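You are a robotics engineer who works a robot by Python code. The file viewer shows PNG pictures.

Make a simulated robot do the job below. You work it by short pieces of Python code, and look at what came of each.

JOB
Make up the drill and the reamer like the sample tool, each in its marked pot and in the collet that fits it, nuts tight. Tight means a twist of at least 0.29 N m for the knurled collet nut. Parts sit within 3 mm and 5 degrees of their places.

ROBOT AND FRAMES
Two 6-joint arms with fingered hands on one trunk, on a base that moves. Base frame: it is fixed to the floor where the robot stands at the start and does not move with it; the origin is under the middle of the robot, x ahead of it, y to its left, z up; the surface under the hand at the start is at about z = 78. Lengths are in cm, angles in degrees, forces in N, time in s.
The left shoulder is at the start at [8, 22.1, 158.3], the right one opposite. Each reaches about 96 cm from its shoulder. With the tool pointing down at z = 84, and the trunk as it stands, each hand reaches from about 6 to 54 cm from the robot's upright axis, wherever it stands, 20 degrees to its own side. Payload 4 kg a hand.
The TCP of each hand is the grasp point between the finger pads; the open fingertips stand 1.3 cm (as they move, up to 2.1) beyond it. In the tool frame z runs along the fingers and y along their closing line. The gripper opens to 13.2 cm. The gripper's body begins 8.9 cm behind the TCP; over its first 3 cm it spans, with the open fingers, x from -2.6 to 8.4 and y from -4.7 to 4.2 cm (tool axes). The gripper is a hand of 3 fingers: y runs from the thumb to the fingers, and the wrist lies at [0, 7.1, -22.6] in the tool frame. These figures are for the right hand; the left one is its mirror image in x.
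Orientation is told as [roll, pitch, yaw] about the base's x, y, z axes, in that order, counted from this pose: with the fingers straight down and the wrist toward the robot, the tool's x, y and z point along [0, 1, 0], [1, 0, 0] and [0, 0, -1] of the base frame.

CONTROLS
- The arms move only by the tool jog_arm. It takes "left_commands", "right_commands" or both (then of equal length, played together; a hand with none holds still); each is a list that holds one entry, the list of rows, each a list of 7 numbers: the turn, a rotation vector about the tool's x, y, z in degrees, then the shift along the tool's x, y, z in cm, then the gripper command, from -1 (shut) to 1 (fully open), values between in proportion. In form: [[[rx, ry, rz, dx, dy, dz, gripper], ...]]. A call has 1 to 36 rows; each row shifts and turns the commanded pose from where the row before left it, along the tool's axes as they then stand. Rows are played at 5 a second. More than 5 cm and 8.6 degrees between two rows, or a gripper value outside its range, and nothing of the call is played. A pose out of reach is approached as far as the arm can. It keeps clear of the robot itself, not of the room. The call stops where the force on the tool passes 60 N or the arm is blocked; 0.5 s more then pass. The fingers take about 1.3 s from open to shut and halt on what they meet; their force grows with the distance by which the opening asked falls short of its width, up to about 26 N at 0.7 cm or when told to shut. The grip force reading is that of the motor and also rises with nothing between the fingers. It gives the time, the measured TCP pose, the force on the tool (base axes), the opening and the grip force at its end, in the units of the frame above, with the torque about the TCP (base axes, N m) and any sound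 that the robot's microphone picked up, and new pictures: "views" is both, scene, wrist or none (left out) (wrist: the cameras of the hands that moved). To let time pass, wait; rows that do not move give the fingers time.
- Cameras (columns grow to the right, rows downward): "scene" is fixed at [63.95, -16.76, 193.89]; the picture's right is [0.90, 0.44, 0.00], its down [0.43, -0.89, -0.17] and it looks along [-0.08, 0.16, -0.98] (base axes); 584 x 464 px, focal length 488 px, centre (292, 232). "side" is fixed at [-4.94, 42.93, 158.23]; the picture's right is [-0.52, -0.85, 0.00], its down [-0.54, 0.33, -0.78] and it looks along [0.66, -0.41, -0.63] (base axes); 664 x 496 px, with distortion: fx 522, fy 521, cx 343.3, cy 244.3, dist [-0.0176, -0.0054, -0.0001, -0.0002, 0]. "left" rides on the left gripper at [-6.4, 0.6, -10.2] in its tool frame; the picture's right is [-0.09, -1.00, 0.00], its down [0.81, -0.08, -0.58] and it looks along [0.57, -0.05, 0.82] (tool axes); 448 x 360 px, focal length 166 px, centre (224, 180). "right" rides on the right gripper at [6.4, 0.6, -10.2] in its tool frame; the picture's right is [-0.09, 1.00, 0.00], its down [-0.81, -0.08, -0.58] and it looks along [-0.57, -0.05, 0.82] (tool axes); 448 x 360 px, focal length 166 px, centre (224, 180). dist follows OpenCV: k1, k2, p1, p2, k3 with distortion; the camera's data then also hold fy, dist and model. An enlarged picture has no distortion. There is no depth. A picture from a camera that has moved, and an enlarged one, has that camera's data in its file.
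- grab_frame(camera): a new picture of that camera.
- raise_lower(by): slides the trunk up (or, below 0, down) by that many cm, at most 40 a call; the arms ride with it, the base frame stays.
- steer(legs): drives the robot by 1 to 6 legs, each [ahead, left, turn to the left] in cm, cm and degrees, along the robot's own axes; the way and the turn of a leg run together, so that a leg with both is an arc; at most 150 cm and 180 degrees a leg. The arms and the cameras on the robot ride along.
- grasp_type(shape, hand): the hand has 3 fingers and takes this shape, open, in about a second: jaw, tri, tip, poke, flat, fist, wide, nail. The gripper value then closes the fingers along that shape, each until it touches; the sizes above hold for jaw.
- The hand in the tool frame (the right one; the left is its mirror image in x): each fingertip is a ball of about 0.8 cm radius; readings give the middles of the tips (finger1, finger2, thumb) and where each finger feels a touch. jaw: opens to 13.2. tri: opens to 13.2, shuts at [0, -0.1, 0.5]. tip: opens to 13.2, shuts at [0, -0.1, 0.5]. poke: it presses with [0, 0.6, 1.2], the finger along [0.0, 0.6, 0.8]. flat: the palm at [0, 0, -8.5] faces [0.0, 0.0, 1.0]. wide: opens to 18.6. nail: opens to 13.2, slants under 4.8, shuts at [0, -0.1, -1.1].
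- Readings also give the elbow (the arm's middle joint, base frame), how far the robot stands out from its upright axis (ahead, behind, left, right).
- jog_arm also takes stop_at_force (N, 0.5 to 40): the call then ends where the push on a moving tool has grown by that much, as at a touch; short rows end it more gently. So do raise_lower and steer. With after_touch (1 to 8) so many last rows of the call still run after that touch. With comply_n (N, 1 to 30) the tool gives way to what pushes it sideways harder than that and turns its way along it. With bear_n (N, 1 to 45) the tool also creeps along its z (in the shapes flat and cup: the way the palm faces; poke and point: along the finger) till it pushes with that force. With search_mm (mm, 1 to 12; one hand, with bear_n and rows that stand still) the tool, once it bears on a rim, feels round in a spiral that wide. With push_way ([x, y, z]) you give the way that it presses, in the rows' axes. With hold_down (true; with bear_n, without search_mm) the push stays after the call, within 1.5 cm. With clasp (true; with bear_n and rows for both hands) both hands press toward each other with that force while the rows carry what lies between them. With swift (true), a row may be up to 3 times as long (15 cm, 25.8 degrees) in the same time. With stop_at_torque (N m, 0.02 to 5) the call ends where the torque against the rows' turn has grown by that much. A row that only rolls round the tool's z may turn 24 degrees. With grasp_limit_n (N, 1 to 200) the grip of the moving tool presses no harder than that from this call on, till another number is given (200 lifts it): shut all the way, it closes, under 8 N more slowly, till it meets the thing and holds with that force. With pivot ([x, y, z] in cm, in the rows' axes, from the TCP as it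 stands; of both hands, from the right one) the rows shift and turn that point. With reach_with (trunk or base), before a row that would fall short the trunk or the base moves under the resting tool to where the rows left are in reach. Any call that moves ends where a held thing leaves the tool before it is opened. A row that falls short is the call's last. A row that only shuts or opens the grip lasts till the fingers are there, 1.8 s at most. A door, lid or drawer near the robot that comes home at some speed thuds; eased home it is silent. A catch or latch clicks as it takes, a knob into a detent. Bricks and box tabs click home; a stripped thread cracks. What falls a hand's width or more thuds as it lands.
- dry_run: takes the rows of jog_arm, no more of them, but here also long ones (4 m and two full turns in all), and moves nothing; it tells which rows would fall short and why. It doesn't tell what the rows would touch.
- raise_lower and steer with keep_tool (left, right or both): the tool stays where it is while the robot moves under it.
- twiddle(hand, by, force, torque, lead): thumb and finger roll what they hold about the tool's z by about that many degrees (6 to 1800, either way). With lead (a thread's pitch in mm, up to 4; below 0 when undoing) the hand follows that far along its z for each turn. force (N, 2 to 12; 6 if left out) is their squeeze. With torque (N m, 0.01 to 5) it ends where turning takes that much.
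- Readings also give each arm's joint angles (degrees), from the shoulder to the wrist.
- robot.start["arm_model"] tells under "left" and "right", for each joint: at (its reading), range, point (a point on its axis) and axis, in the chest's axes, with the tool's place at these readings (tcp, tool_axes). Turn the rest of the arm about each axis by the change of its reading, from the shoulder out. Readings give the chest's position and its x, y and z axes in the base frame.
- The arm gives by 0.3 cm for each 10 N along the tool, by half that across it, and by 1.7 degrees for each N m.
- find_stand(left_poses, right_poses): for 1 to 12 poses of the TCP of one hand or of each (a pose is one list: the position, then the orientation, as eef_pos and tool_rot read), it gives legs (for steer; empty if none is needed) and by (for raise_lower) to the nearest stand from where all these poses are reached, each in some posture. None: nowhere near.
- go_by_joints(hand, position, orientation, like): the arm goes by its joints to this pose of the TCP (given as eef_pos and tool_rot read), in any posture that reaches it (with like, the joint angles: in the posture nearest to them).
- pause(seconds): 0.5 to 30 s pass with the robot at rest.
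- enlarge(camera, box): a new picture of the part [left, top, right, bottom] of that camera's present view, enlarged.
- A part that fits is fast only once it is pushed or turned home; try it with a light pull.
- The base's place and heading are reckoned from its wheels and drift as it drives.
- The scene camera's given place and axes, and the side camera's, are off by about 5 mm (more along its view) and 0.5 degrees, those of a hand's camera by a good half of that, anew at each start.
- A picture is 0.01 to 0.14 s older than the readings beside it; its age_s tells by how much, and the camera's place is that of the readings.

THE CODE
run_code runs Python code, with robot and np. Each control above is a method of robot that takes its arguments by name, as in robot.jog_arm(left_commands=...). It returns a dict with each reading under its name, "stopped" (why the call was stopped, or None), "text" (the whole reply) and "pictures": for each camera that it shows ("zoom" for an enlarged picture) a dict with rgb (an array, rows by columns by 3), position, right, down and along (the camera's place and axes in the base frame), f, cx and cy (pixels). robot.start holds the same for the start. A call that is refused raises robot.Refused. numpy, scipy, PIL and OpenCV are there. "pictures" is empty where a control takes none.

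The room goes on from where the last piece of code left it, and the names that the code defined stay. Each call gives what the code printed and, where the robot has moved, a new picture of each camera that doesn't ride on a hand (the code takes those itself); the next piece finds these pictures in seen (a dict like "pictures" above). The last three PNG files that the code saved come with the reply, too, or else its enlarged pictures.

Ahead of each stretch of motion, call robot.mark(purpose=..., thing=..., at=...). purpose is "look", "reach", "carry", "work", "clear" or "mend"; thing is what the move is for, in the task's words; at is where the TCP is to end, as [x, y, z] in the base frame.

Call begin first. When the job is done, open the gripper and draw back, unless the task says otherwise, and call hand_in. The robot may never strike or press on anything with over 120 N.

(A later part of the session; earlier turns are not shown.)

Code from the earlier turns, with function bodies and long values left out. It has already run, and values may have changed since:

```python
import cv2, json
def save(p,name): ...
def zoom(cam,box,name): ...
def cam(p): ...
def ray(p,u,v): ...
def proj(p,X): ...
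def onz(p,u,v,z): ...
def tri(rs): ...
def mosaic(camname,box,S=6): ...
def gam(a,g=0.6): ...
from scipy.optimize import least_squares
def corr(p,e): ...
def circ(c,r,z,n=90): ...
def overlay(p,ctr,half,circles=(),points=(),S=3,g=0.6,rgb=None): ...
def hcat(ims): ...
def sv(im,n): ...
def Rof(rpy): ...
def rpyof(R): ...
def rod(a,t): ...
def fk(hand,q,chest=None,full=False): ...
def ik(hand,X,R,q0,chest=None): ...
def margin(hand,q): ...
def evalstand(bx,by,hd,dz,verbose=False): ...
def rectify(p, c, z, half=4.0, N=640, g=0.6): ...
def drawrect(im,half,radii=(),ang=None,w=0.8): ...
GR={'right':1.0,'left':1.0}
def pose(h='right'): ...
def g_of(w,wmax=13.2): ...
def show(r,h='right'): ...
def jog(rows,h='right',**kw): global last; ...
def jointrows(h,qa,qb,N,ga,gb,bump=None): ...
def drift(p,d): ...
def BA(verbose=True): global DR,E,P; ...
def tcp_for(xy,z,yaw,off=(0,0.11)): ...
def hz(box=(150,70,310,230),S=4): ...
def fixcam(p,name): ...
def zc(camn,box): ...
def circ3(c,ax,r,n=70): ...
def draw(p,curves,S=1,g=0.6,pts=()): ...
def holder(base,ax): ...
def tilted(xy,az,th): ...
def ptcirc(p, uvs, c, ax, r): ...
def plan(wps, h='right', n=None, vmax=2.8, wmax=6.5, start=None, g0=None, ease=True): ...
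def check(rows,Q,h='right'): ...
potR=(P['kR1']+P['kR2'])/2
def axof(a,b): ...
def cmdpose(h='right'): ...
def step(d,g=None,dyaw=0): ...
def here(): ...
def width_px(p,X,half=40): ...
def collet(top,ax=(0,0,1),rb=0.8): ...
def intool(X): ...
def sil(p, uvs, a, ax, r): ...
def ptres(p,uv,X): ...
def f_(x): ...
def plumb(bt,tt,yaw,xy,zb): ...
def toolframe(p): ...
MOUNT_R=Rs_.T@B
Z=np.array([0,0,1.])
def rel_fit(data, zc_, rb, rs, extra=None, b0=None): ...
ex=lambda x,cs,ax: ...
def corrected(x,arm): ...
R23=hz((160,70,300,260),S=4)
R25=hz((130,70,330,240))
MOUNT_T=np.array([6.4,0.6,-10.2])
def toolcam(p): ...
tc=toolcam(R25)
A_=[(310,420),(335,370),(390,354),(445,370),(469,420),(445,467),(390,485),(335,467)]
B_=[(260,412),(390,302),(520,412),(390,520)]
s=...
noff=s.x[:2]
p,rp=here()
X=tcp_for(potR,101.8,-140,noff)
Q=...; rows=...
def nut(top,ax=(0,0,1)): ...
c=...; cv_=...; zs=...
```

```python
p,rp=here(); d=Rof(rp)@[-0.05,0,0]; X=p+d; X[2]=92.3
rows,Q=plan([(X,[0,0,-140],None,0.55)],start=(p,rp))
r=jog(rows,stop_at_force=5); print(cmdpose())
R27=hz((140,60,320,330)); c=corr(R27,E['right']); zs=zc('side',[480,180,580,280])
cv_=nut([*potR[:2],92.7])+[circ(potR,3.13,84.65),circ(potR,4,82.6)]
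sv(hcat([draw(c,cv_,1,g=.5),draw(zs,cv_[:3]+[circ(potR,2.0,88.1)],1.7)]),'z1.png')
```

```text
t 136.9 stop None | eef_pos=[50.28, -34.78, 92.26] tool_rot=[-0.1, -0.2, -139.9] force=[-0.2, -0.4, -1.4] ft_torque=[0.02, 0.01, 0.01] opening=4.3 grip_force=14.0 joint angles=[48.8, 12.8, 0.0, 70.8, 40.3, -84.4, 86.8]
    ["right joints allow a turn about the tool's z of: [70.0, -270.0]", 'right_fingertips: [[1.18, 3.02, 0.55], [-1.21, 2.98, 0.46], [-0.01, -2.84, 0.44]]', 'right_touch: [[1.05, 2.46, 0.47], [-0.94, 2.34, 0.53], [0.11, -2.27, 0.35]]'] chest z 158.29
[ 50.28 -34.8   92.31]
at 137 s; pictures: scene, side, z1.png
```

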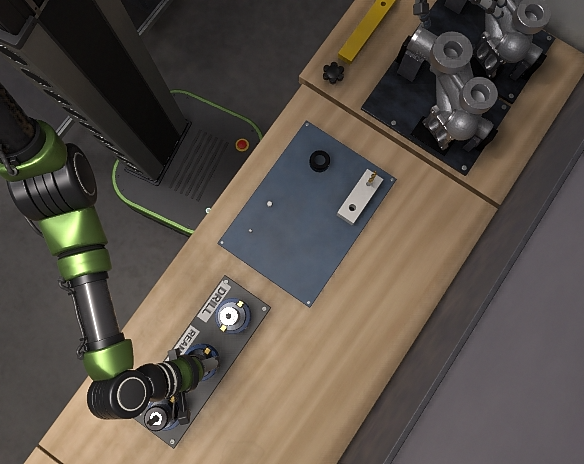

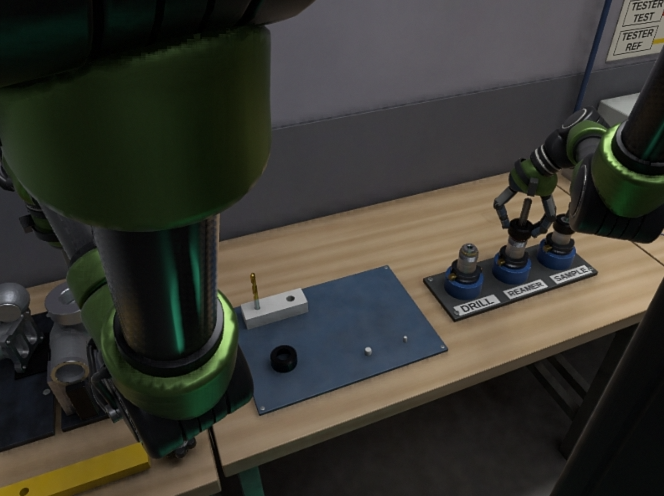

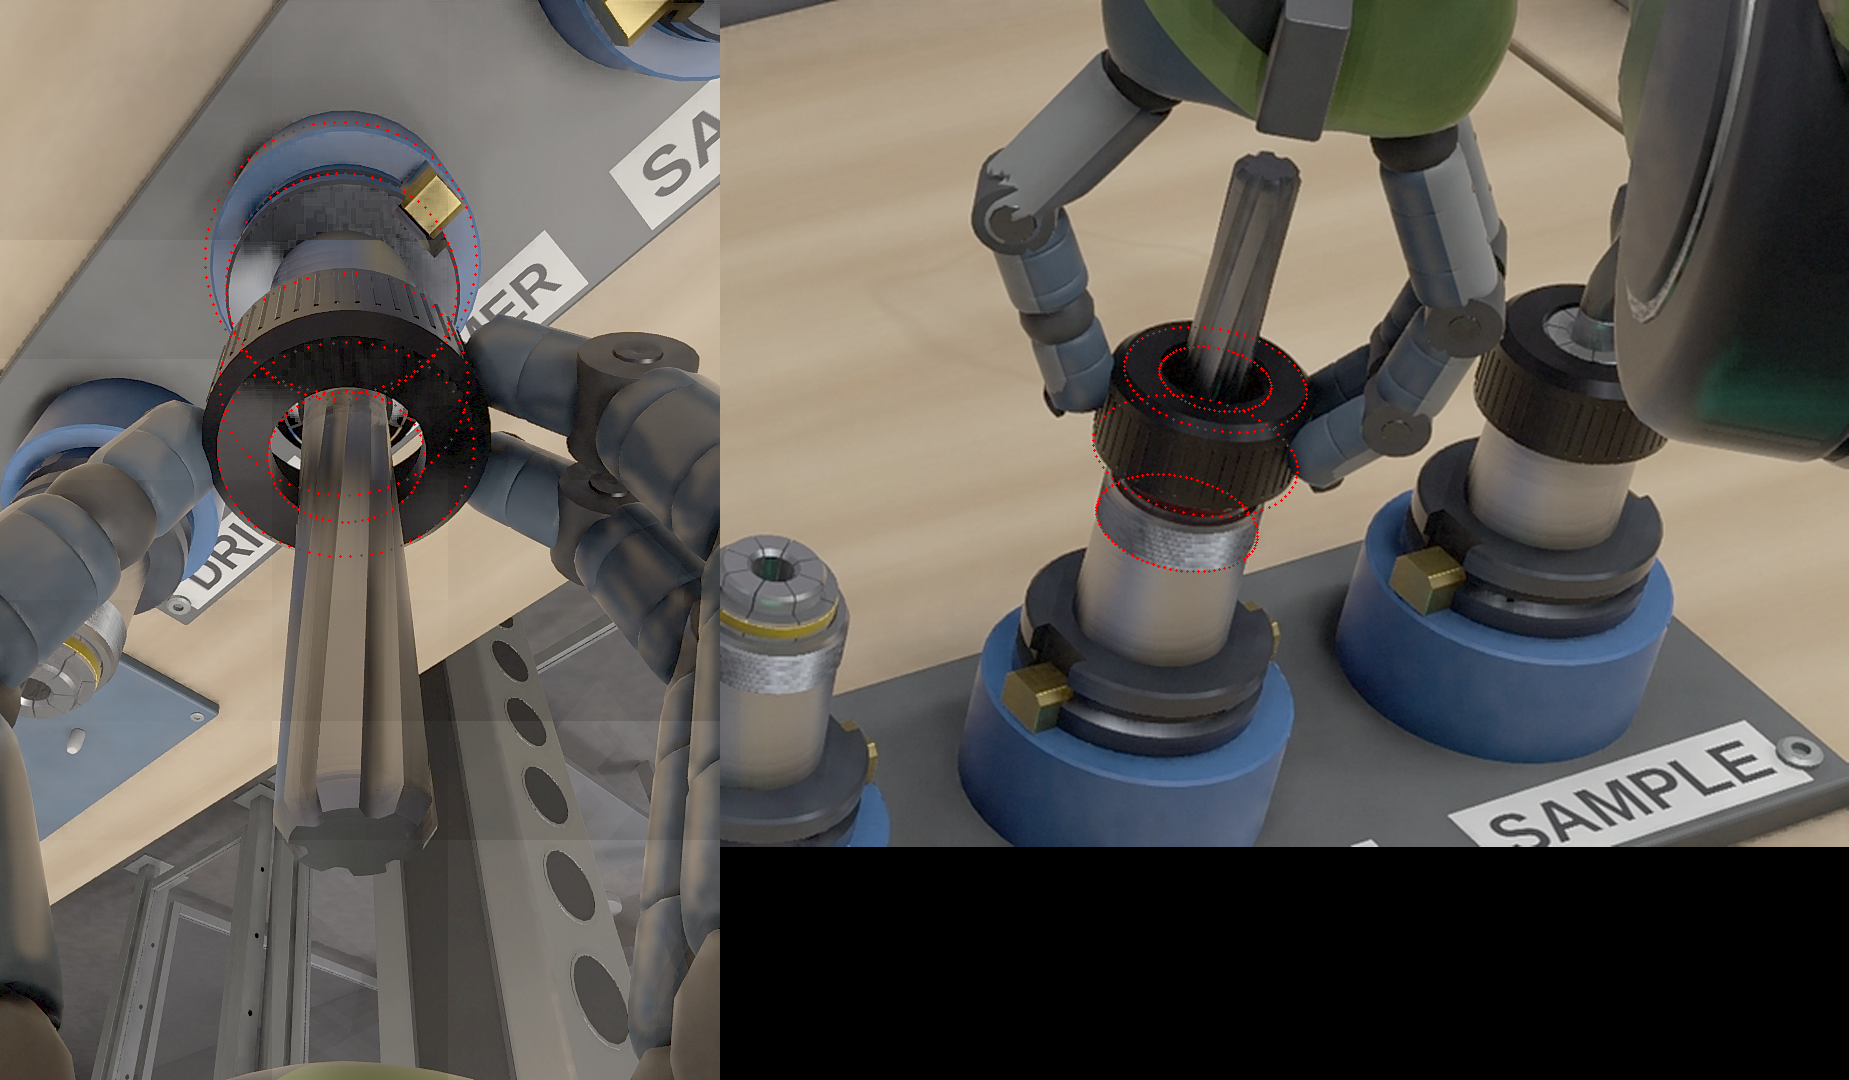

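```python
r=jog([step([0,0,-0.18])]*11,stop_at_force=5); print(cmdpose())
R28=hz((140,60,320,360)); c=corr(R28,E['right']); zs=zc('side',[480,180,580,280])
zt_=pose()[0][2]+0.4
cv_=nut([*potR[:2],zt_])+[circ(potR,3.13,84.65),circ(potR,4,82.6)]
sv(hcat([draw(c,cv_,0.9,g=.5),draw(zs,cv_[:3]+[circ(potR,2.0,88.1)],1.7)]),'z1.png')
```

```text
t 139.6 stop stopped in row 11 (right hand): the force on the tool changed by as much as was asked; the commanded pose now lies on the row's line, as far along as the tool got | eef_pos=[50.06, -34.69, 90.74] tool_rot=[-0.1, -0.3, -139.9] force=[-0.5, 3.4, 0.1] ft_torque=[0.01, 0.0, 0.05] opening=4.29 grip_force=14.1 joint angles=[48.8, 13.3, 0.0, 67.5, 40.4, -82.2, 84.9]
    ["right joints allow a turn about the tool's z of: [70.0, -270.0]", "stopped in row 11 (right hand): the force on the tool changed by as much as was asked; the commanded pose now lies on the row's line, as far along as the tool got", 'right_fingertips: [[1.18, 3.02, 0.55], [-1.25, 2.92, 0.49], [0.02, -2.98, 0.38]]', 'right_touch: [[0.93, 2.52, 0.57], [-0.93, 2.37, 0.46], [0.14, -2.32, 0.43]]'] chest z 158.26
[ 50.27 -34.84  90.8 ]
at 140 s; pictures: scene, side, z1.png
```

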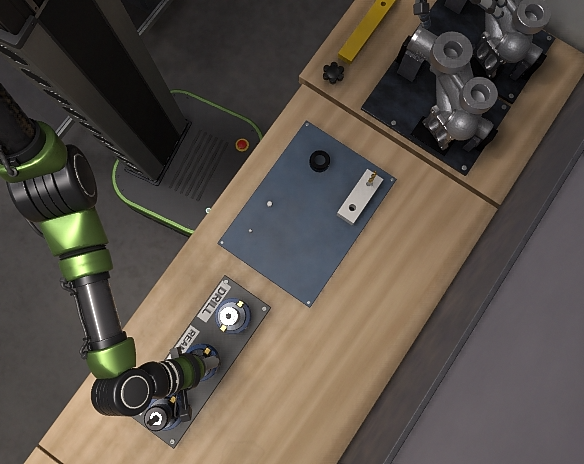

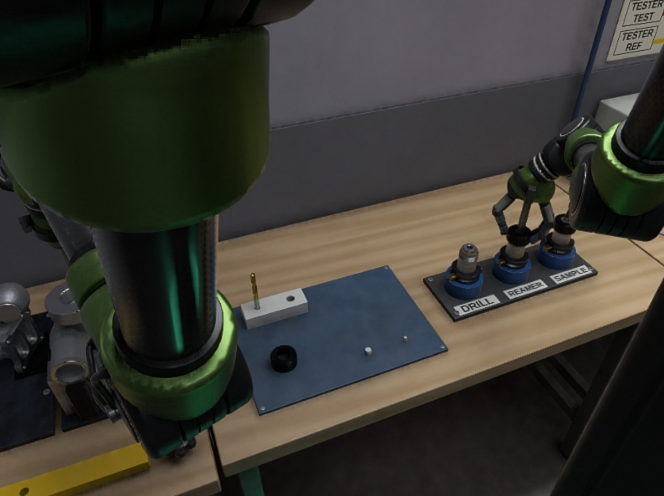

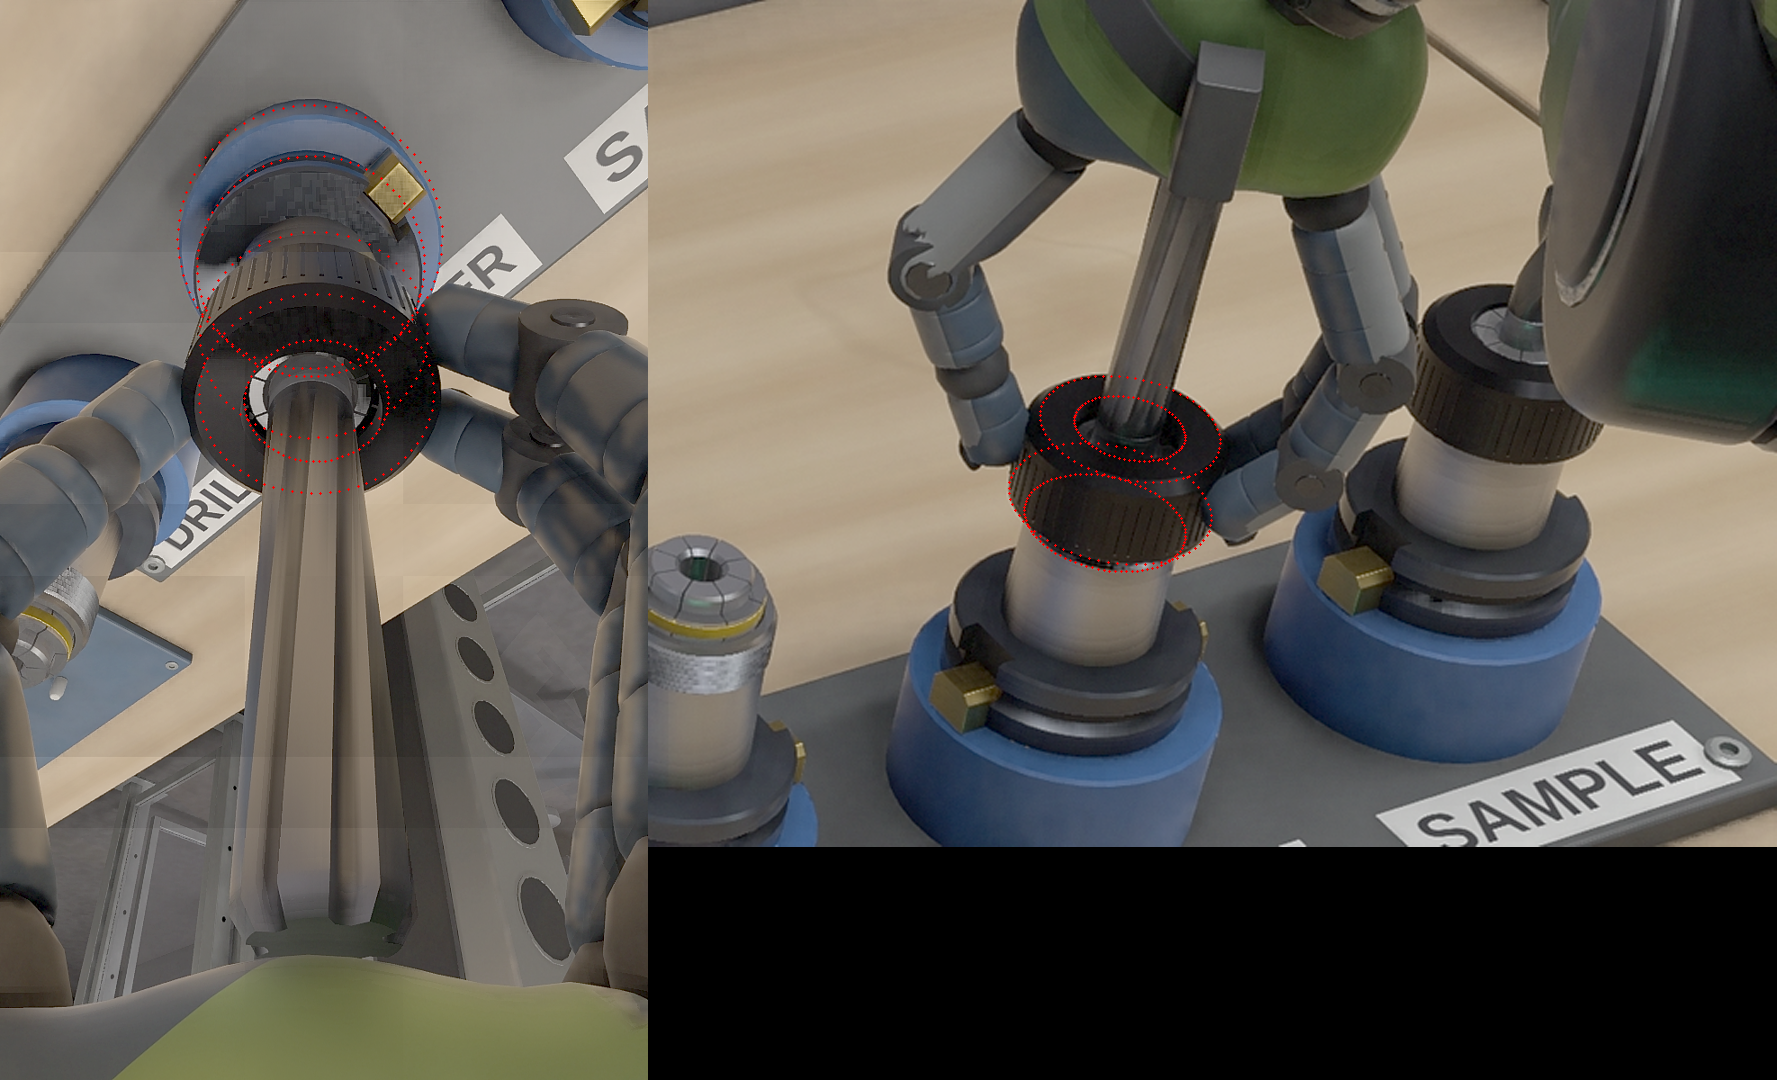

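```python
robot.mark(purpose='work',thing='collet nut on the reamer holder, screw it down',at=[50.2,-34.8,90.5])
def nutview(name='z1.png',box=(495,205,585,272)):
    zs=zc('side',box); zh=zc('right',[160,100,300,212]); sv(hcat([cv2.resize(gam(zs['rgb'],.5),None,fx=1.5,fy=1.5,interpolation=cv2.INTER_CUBIC),cv2.resize(gam(zh['rgb'],.5),None,fx=2,fy=2,interpolation=cv2.INTER_CUBIC)]),name); return zs,zh
n0=nutview('z2.png')
r=robot.twiddle(hand='right',by=360,force=8,torque=0.2,lead=1.5); last=r; show(r); print(r['text'])
n1=nutview()
```

```text
t 166.2 stop None | eef_pos=[50.17, -34.83, 90.54] tool_rot=[0.1, -0.1, -139.7] force=[0.2, -0.5, 0.7] ft_torque=[0.02, -0.04, 0.03] opening=5.71 grip_force=0.1 joint angles=[49.1, 13.5, 0.0, 66.9, 40.5, -82.1, 84.2]
    ['fingers rolled: 360.0', 'strokes: 3', 'right_mean force: [0.16, 0.57, -0.18]', 'right_fingertips: [[1.17, 3.58, 0.53], [-1.21, 3.64, 0.62], [0.04, -3.78, 0.36]]'] chest z 158.26
clock: 166.2
left_eef_pos: [68.72, 47.16, 111.07]
left_tool_rot: [2.2, -44.9, 4.9]
left_force: [-0.5, 0.5, 0.1]
left_mean force: [-0.02, 0.11, -0.08]
left_ft_torque: [0.0, 0.02, 0.0]
left_opening: 13.17
left_grip_force: 0.1
left_shape: jaw
left_fingertips: [[-1.15, 7.36, 0.48], [1.22, 7.36, 0.46], [0.02, -7.51, 0.45]]
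left_joint angles: [8.1, 10.8, 0.0, 102.4, -1.4, -108.3, -2.5]
left_elbow: [25.04, 40.33, 122.28]
right_eef_pos: [50.17, -34.83, 90.54]
right_tool_rot: [0.1, -0.1, -139.7]
right_force: [0.2, -0.5, 0.7]
right_mean force: [0.16, 0.57, -0.18]
right_ft_torque: [0.02, -0.04, 0.03]
right_opening: 5.71
right_grip_force: 0.1
right_shape: tip
right_fingertips: [[1.17, 3.58, 0.53], [-1.21, 3.64, 0.62], [0.04, -3.78, 0.36]]
right_joint angles: [49.1, 13.5, 0.0, 66.9, 40.5, -82.1, 84.2]
right_elbow: [22.61, -14.38, 122.57]
trunk travel left (down, up): [-83.6, 0.4]
robot x, y, heading: [6.58, 17.06, 0.3]
stands out: [69.2, 29.0, 32.8, 62.9]
chest position: [6.88, 16.91, 158.26]
chest axes: [[1.0, 0.0027, -0.0021], [-0.0027, 1.0, 0.0006], [0.0021, -0.0006, 1.0]]
fingers rolled: 360.0
strokes: 3
at 166 s; pictures: scene, side, z2.png, z1.png
```

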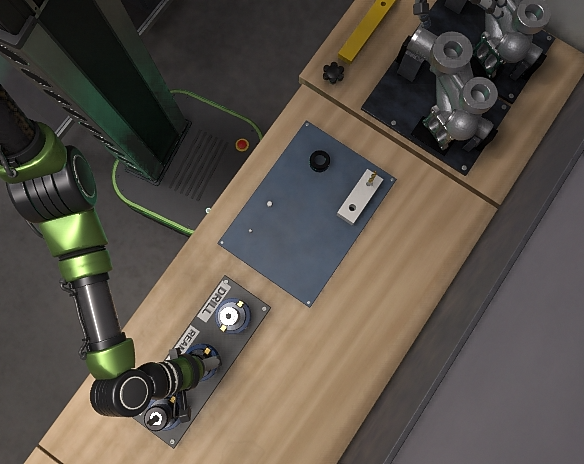

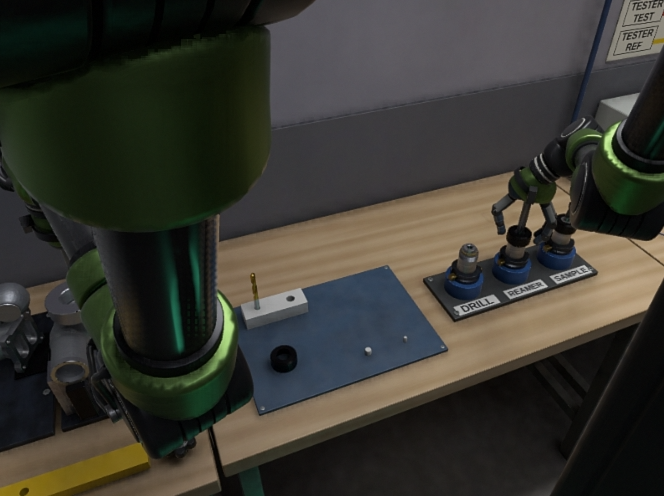

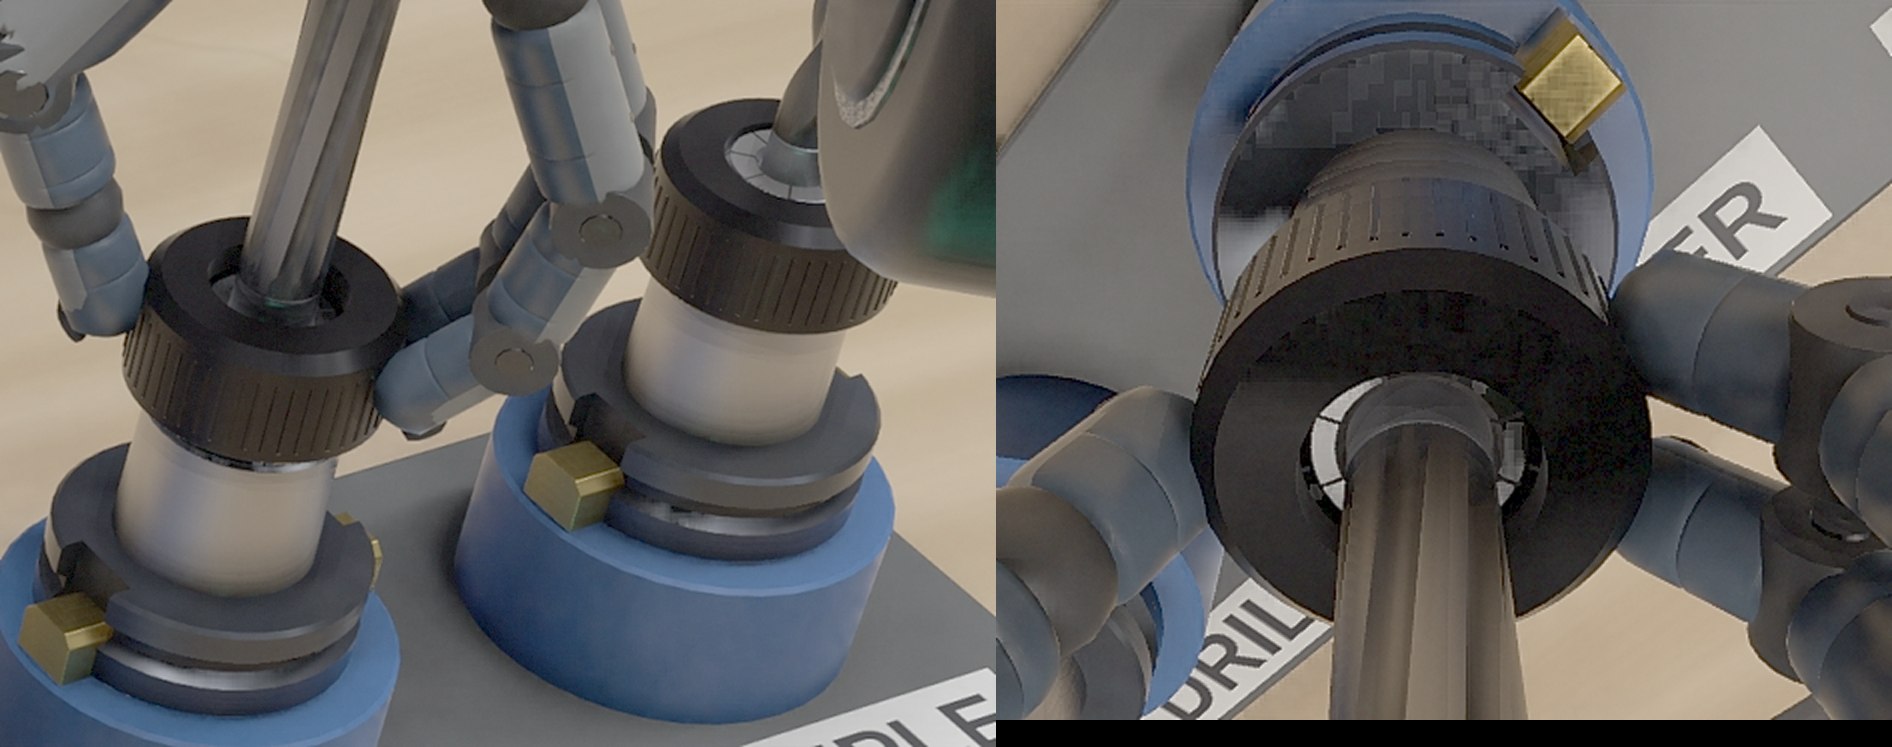

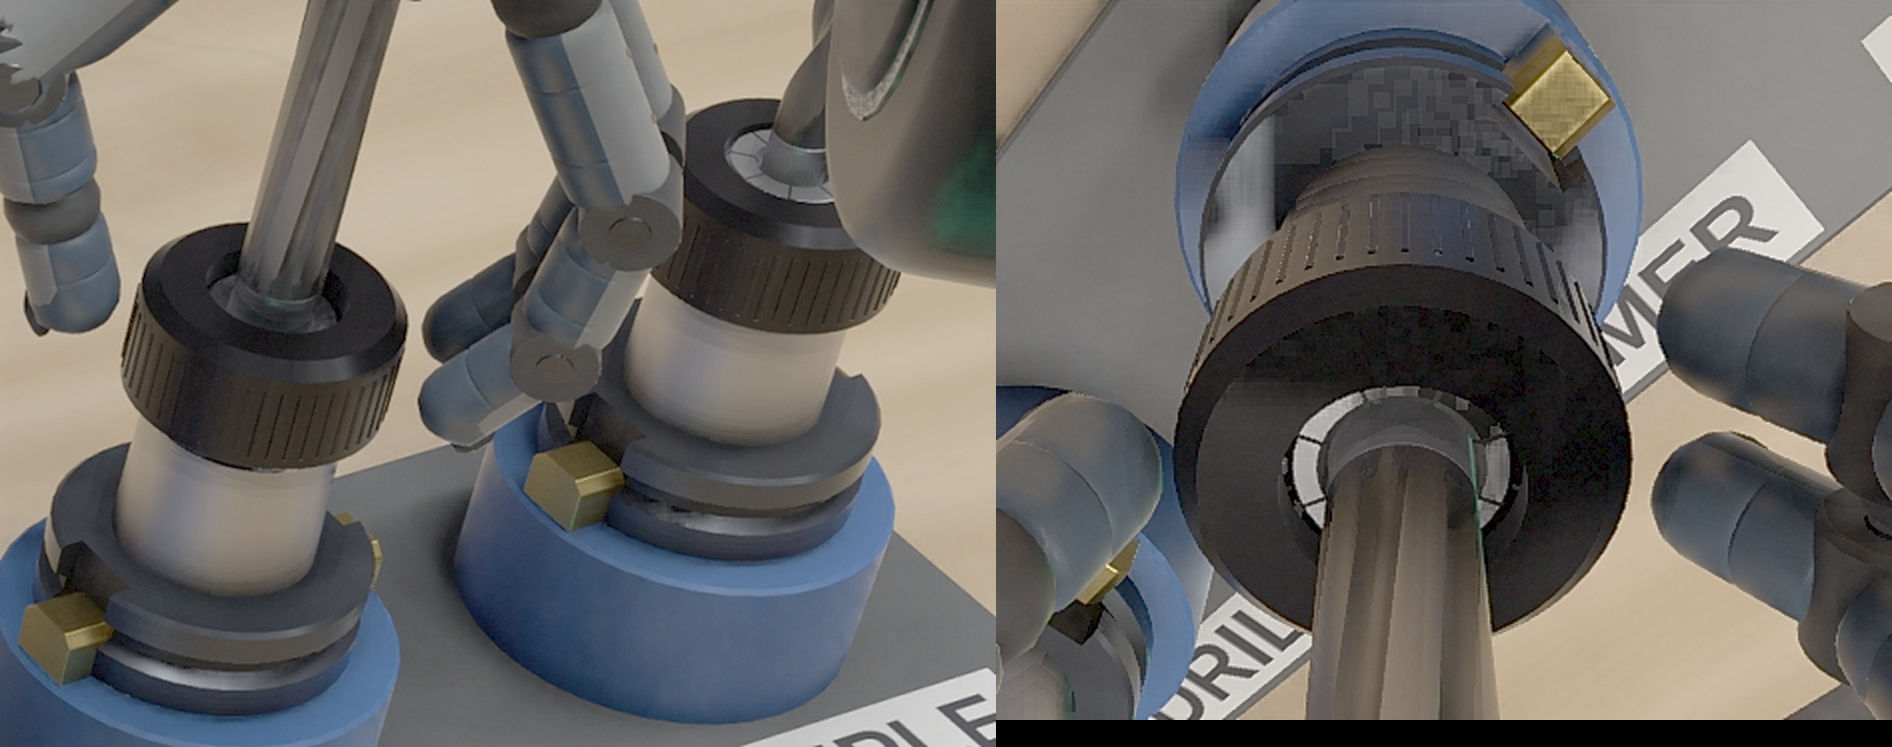

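```python
r=robot.twiddle(hand='right',by=1440,force=8,torque=0.2,lead=0.2); last=r; show(r)
n2=nutview()
```

```text
t 228.2 stop None | eef_pos=[50.02, -34.78, 90.19] tool_rot=[-0.2, -0.4, 170.0] force=[-0.3, -0.3, -0.2] ft_torque=[-0.02, -0.01, 0.01] opening=5.72 grip_force=0.0 joint angles=[45.2, 4.9, 0.0, 77.4, 28.1, -51.5, 133.3]
    ['fingers rolled: 950.0', 'strokes: 6', 'right_mean force: [0.45, 0.17, -0.79]', 'right_fingertips: [[1.17, 3.58, 0.53], [-1.18, 3.78, 0.48], [0.04, -3.78, 0.36]]'] chest z 158.26
at 228 s; pictures: scene, side, z1.png
```

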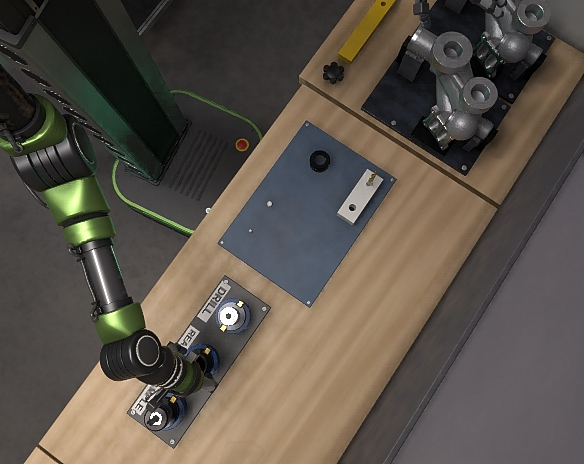

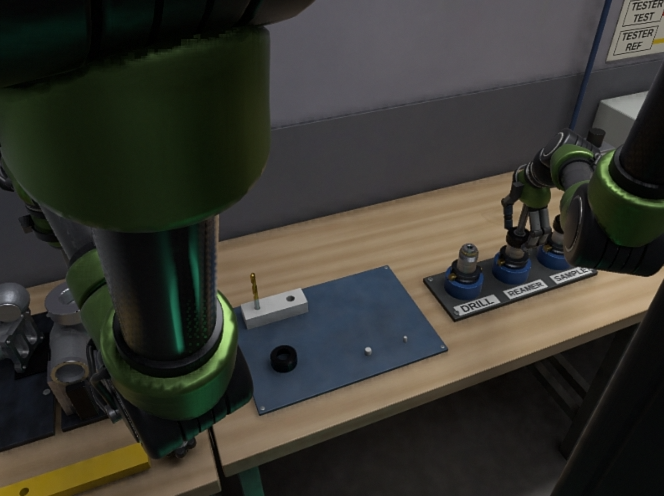

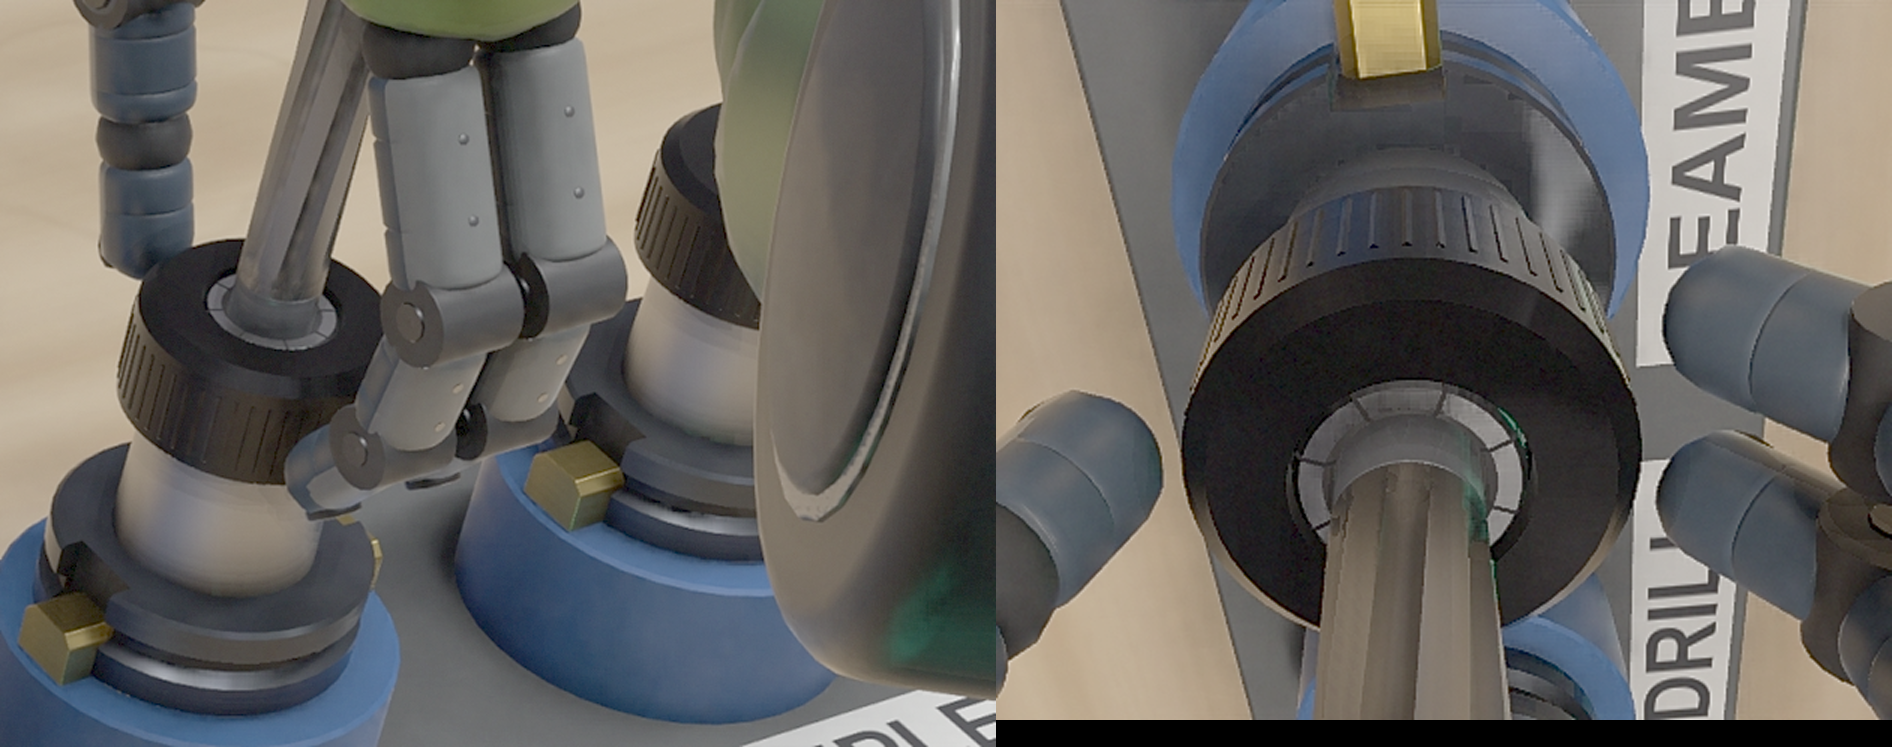

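```python
print(r['text'][-500:]); print({k:v for k,v in r.items() if k not in('pictures','text') and not k.startswith(('left','right_f'))})
print(cmdpose())
zs=zc('side',[490,215,550,260]); 
cvs=nut([50.06,-34.9,90.55]); sv(draw(zs,cvs,1.5,g=.45),'z1.png')
R29=hz((150,230,300,360),S=4); sv(gam(R29['rgb']),'z2.png')
print(robot.dry_run(right_commands=[[[0,0,5,0,0,0,-1]]*8])['text'])
```

```text
g: 5.72
right_grip_force: 0.0
right_shape: tip
right_fingertips: [[1.17, 3.58, 0.53], [-1.18, 3.78, 0.48], [0.04, -3.78, 0.36]]
right_joint angles: [45.2, 4.9, 0.0, 77.4, 28.1, -51.5, 133.3]
right_elbow: [19.55, -9.85, 121.18]
trunk travel left (down, up): [-83.6, 0.4]
robot x, y, heading: [6.59, 17.06, 0.3]
stands out: [69.2, 29.0, 32.9, 60.8]
chest position: [6.87, 16.94, 158.26]
chest axes: [[1.0, 0.0027, -0.002], [-0.0027, 1.0, 0.0005], [0.002, -0.0005, 1.0]]
fingers rolled: 950.0
strokes: 6
{'stopped': None, 'clock': 228.2, 'right_eef_pos': [50.02, -34.78, 90.19], 'right_tool_rot': [-0.2, -0.4, 170.0], 'right_mean force': [0.45, 0.17, -0.79], 'right_opening': 5.72, 'right_grip_force': 0.0, 'right_shape': 'tip', 'right_joint angles': [45.2, 4.9, 0.0, 77.4, 28.1, -51.5, 133.3], 'right_elbow': [19.55, -9.85, 121.18], 'trunk travel left (down, up)': [-83.6, 0.4], 'robot x, y, heading': [6.59, 17.06, 0.3], 'stands out': [69.2, 29.0, 32.9, 60.8], 'chest position': [6.87, 16.94, 158.26], 'chest axes': [[1.0, 0.0027, -0.002], [-0.0027, 1.0, 0.0005], [0.002, -0.0005, 1.0]], 'fingers rolled': 950.0, 'strokes': 6}
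[ 50.11 -34.83  90.18]
right hand would fall short: row 6, 7, 8 (row 6: joint 6 at its end (1 is at the shoulder); short by 0.1 cm and 4.0 degrees; another posture of the arm reaches the last pose; with reach_with the robot looks for a place from which the rows are in reach)
right fingertips at the last pose, as now bent (base frame): [[46.9, -32.8, 89.7], [48.6, -31.2, 89.7], [52.5, -37.7, 89.8]]
at 228 s; pictures: scene, side, z1.png, z2.png
```

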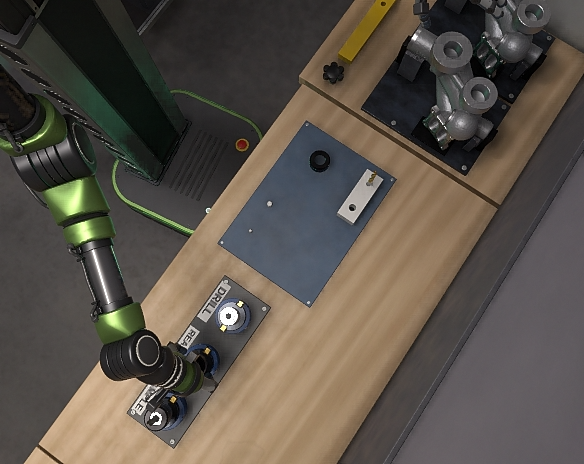

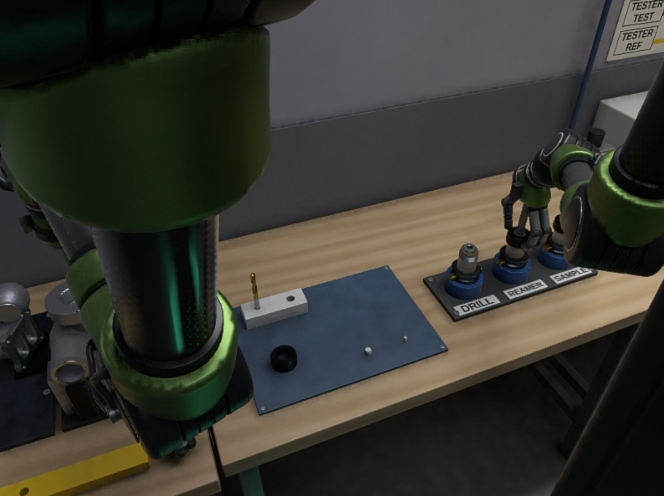

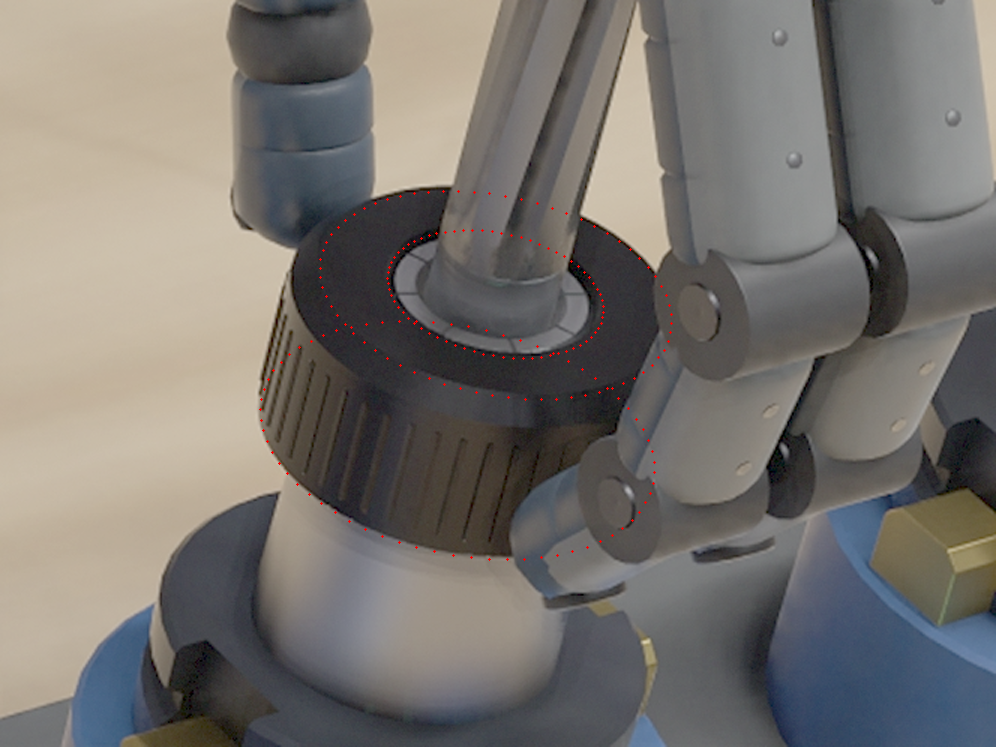

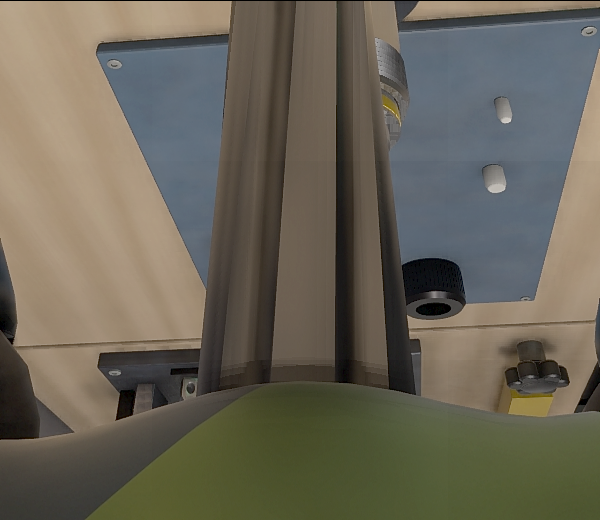

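```python
r=robot.twiddle(hand='right',by=720,force=12,torque=0.4,lead=0.2); last=r; show(r)
n3=nutview(); print(P['snut'])
```

```text
t 263.0 stop the twist at the wrist rose to the torque asked for | eef_pos=[50.21, -34.8, 90.18] tool_rot=[-0.2, 0.0, -73.5] force=[-0.7, 0.5, 0.4] ft_torque=[-0.03, -0.01, 0.01] opening=5.47 grip_force=0.0 joint angles=[44.3, 27.7, 0.0, 44.6, 19.1, -107.5, 29.3]
    ['fingers rolled: 207.0', 'strokes: 4', 'stopped: the twist at the wrist rose to the torque asked for', 'right_mean force: [0.02, 0.12, 0.79]', 'right_fingertips: [[1.19, 3.52, 0.56], [-1.18, 3.57, 0.47], [0.03, -3.59, 0.37]]'] chest z 158.19
[ 48.04 -47.23  90.58]
at 263 s; pictures: scene, side, z1.png
```

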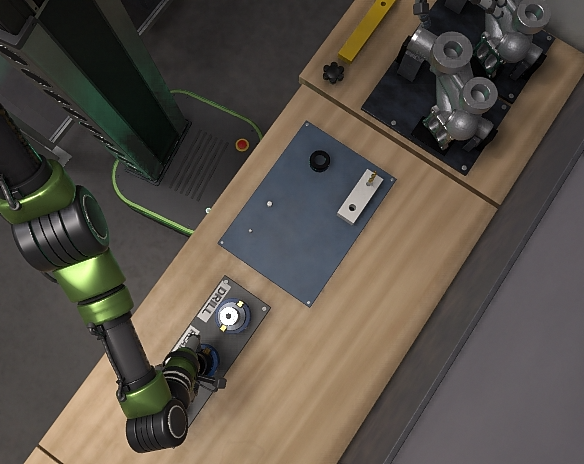

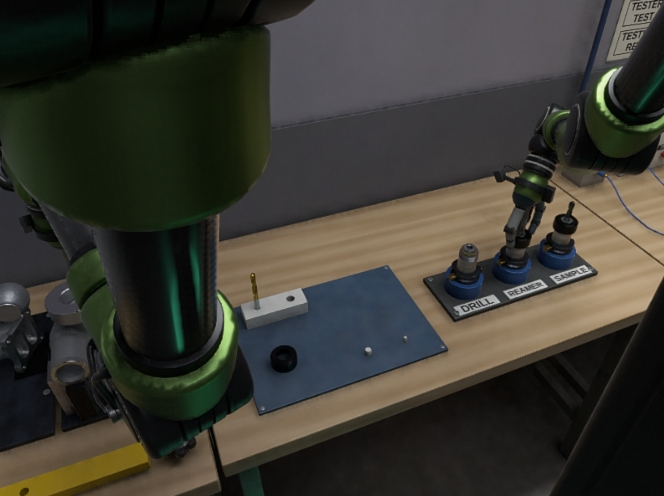

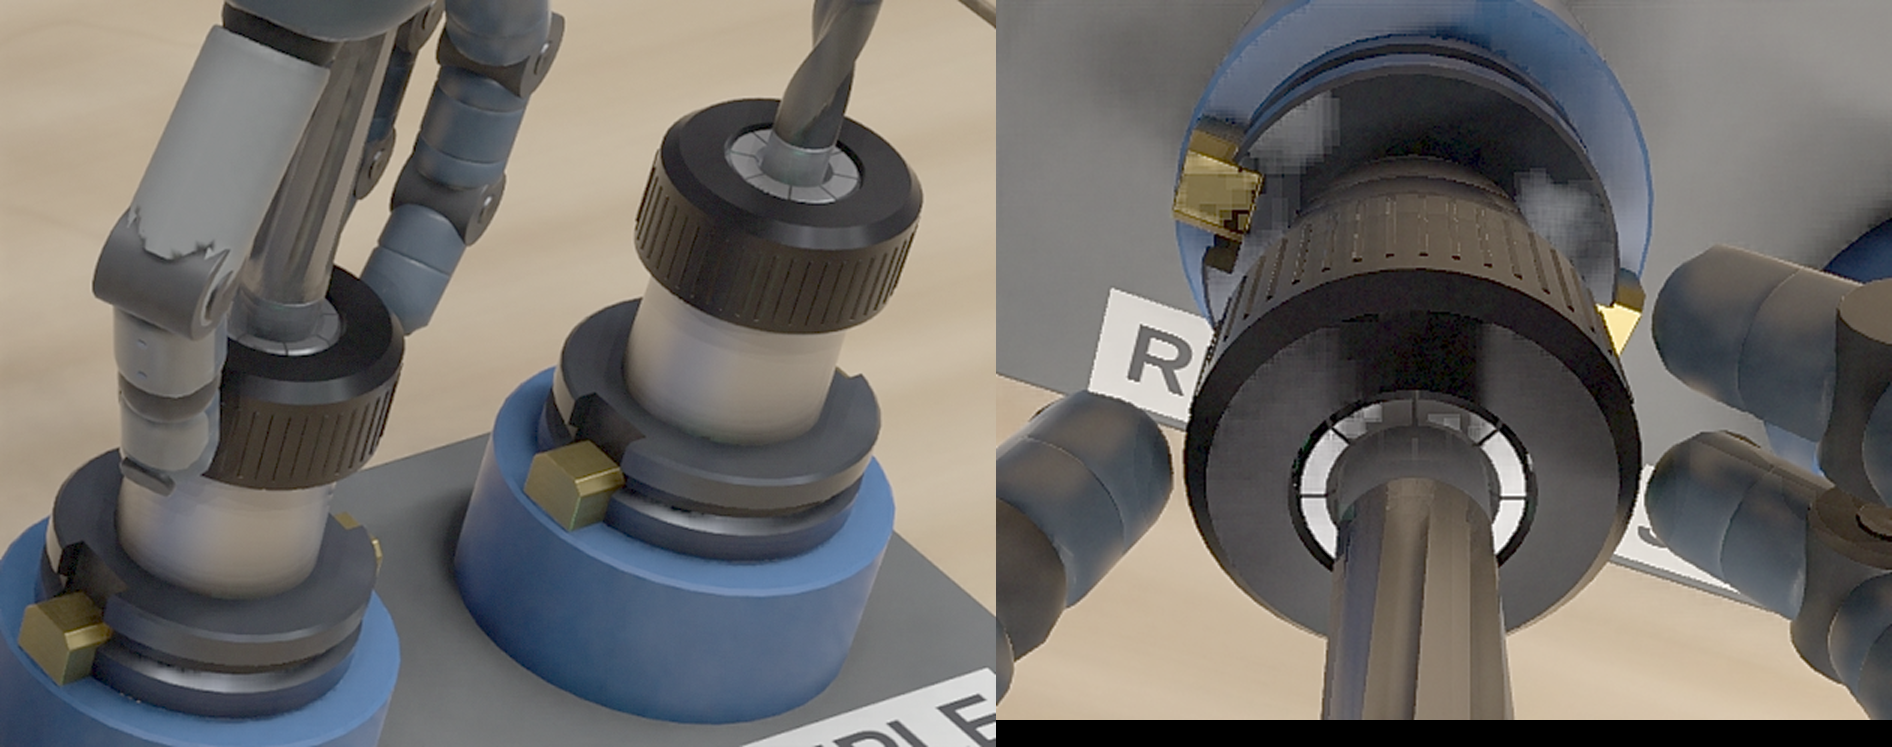

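```python
GR['right']=-1
r=jog([[0,0,0,0,0,0,-1]],grasp_limit_n=24)
k0=zc('right',[185,120,265,160])
r=jog([[0,0,1.2,0,0,0,-1]]*25,stop_at_torque=0.42)
k1=zc('right',[185,120,265,160])
sv(hcat([gam(k0['rgb'],.45),gam(k1['rgb'],.45)]),'z1.png')
```

```text
t 264.4 stop None | eef_pos=[50.12, -34.7, 89.99] tool_rot=[-0.2, 0.0, -73.5] force=[-0.2, 1.5, 0.2] ft_torque=[-0.04, -0.01, 0.02] opening=4.24 grip_force=23.6 joint angles=[44.3, 27.6, 0.0, 44.6, 19.0, -107.5, 29.2]
    ["right joints allow a turn about the tool's z of: [140.0, -210.0]", 'right_mean force: [0.0, 0.35, 0.75]', 'right_fingertips: [[1.18, 2.83, 0.5], [-1.15, 2.89, 0.52], [-0.03, -2.99, 0.34]]', 'right_touch: [[0.95, 2.25, 0.4], [-1.01, 2.44, 0.57], [0.0, -2.4, 0.26]]'] chest z 158.19
t 265.8 stop stopped in row 4 (right hand): the torque grew by the amount asked; the commanded pose is now the measured one | eef_pos=[50.14, -34.68, 89.99] tool_rot=[-0.2, -0.2, -75.8] force=[-2.9, 0.6, 0.4] ft_torque=[-0.1, 0.03, 0.34] opening=4.24 grip_force=24.3 joint angles=[44.6, 27.2, 0.0, 45.3, 20.4, -106.9, 31.4]
    ["right joints allow a turn about the tool's z of: [130.0, -210.0]", 'stopped in row 4 (right hand): the torque grew by the amount asked; the commanded pose is now the measured one', 'right_fingertips: [[1.18, 2.83, 0.5], [-1.15, 2.89, 0.52], [-0.03, -2.99, 0.34]]', 'right_touch: [[0.93, 2.3, 0.51], [-1.03, 2.35, 0.53], [0.11, -2.4, 0.29]]'] chest z 158.19
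at 266 s; pictures: scene, side, z1.png
```

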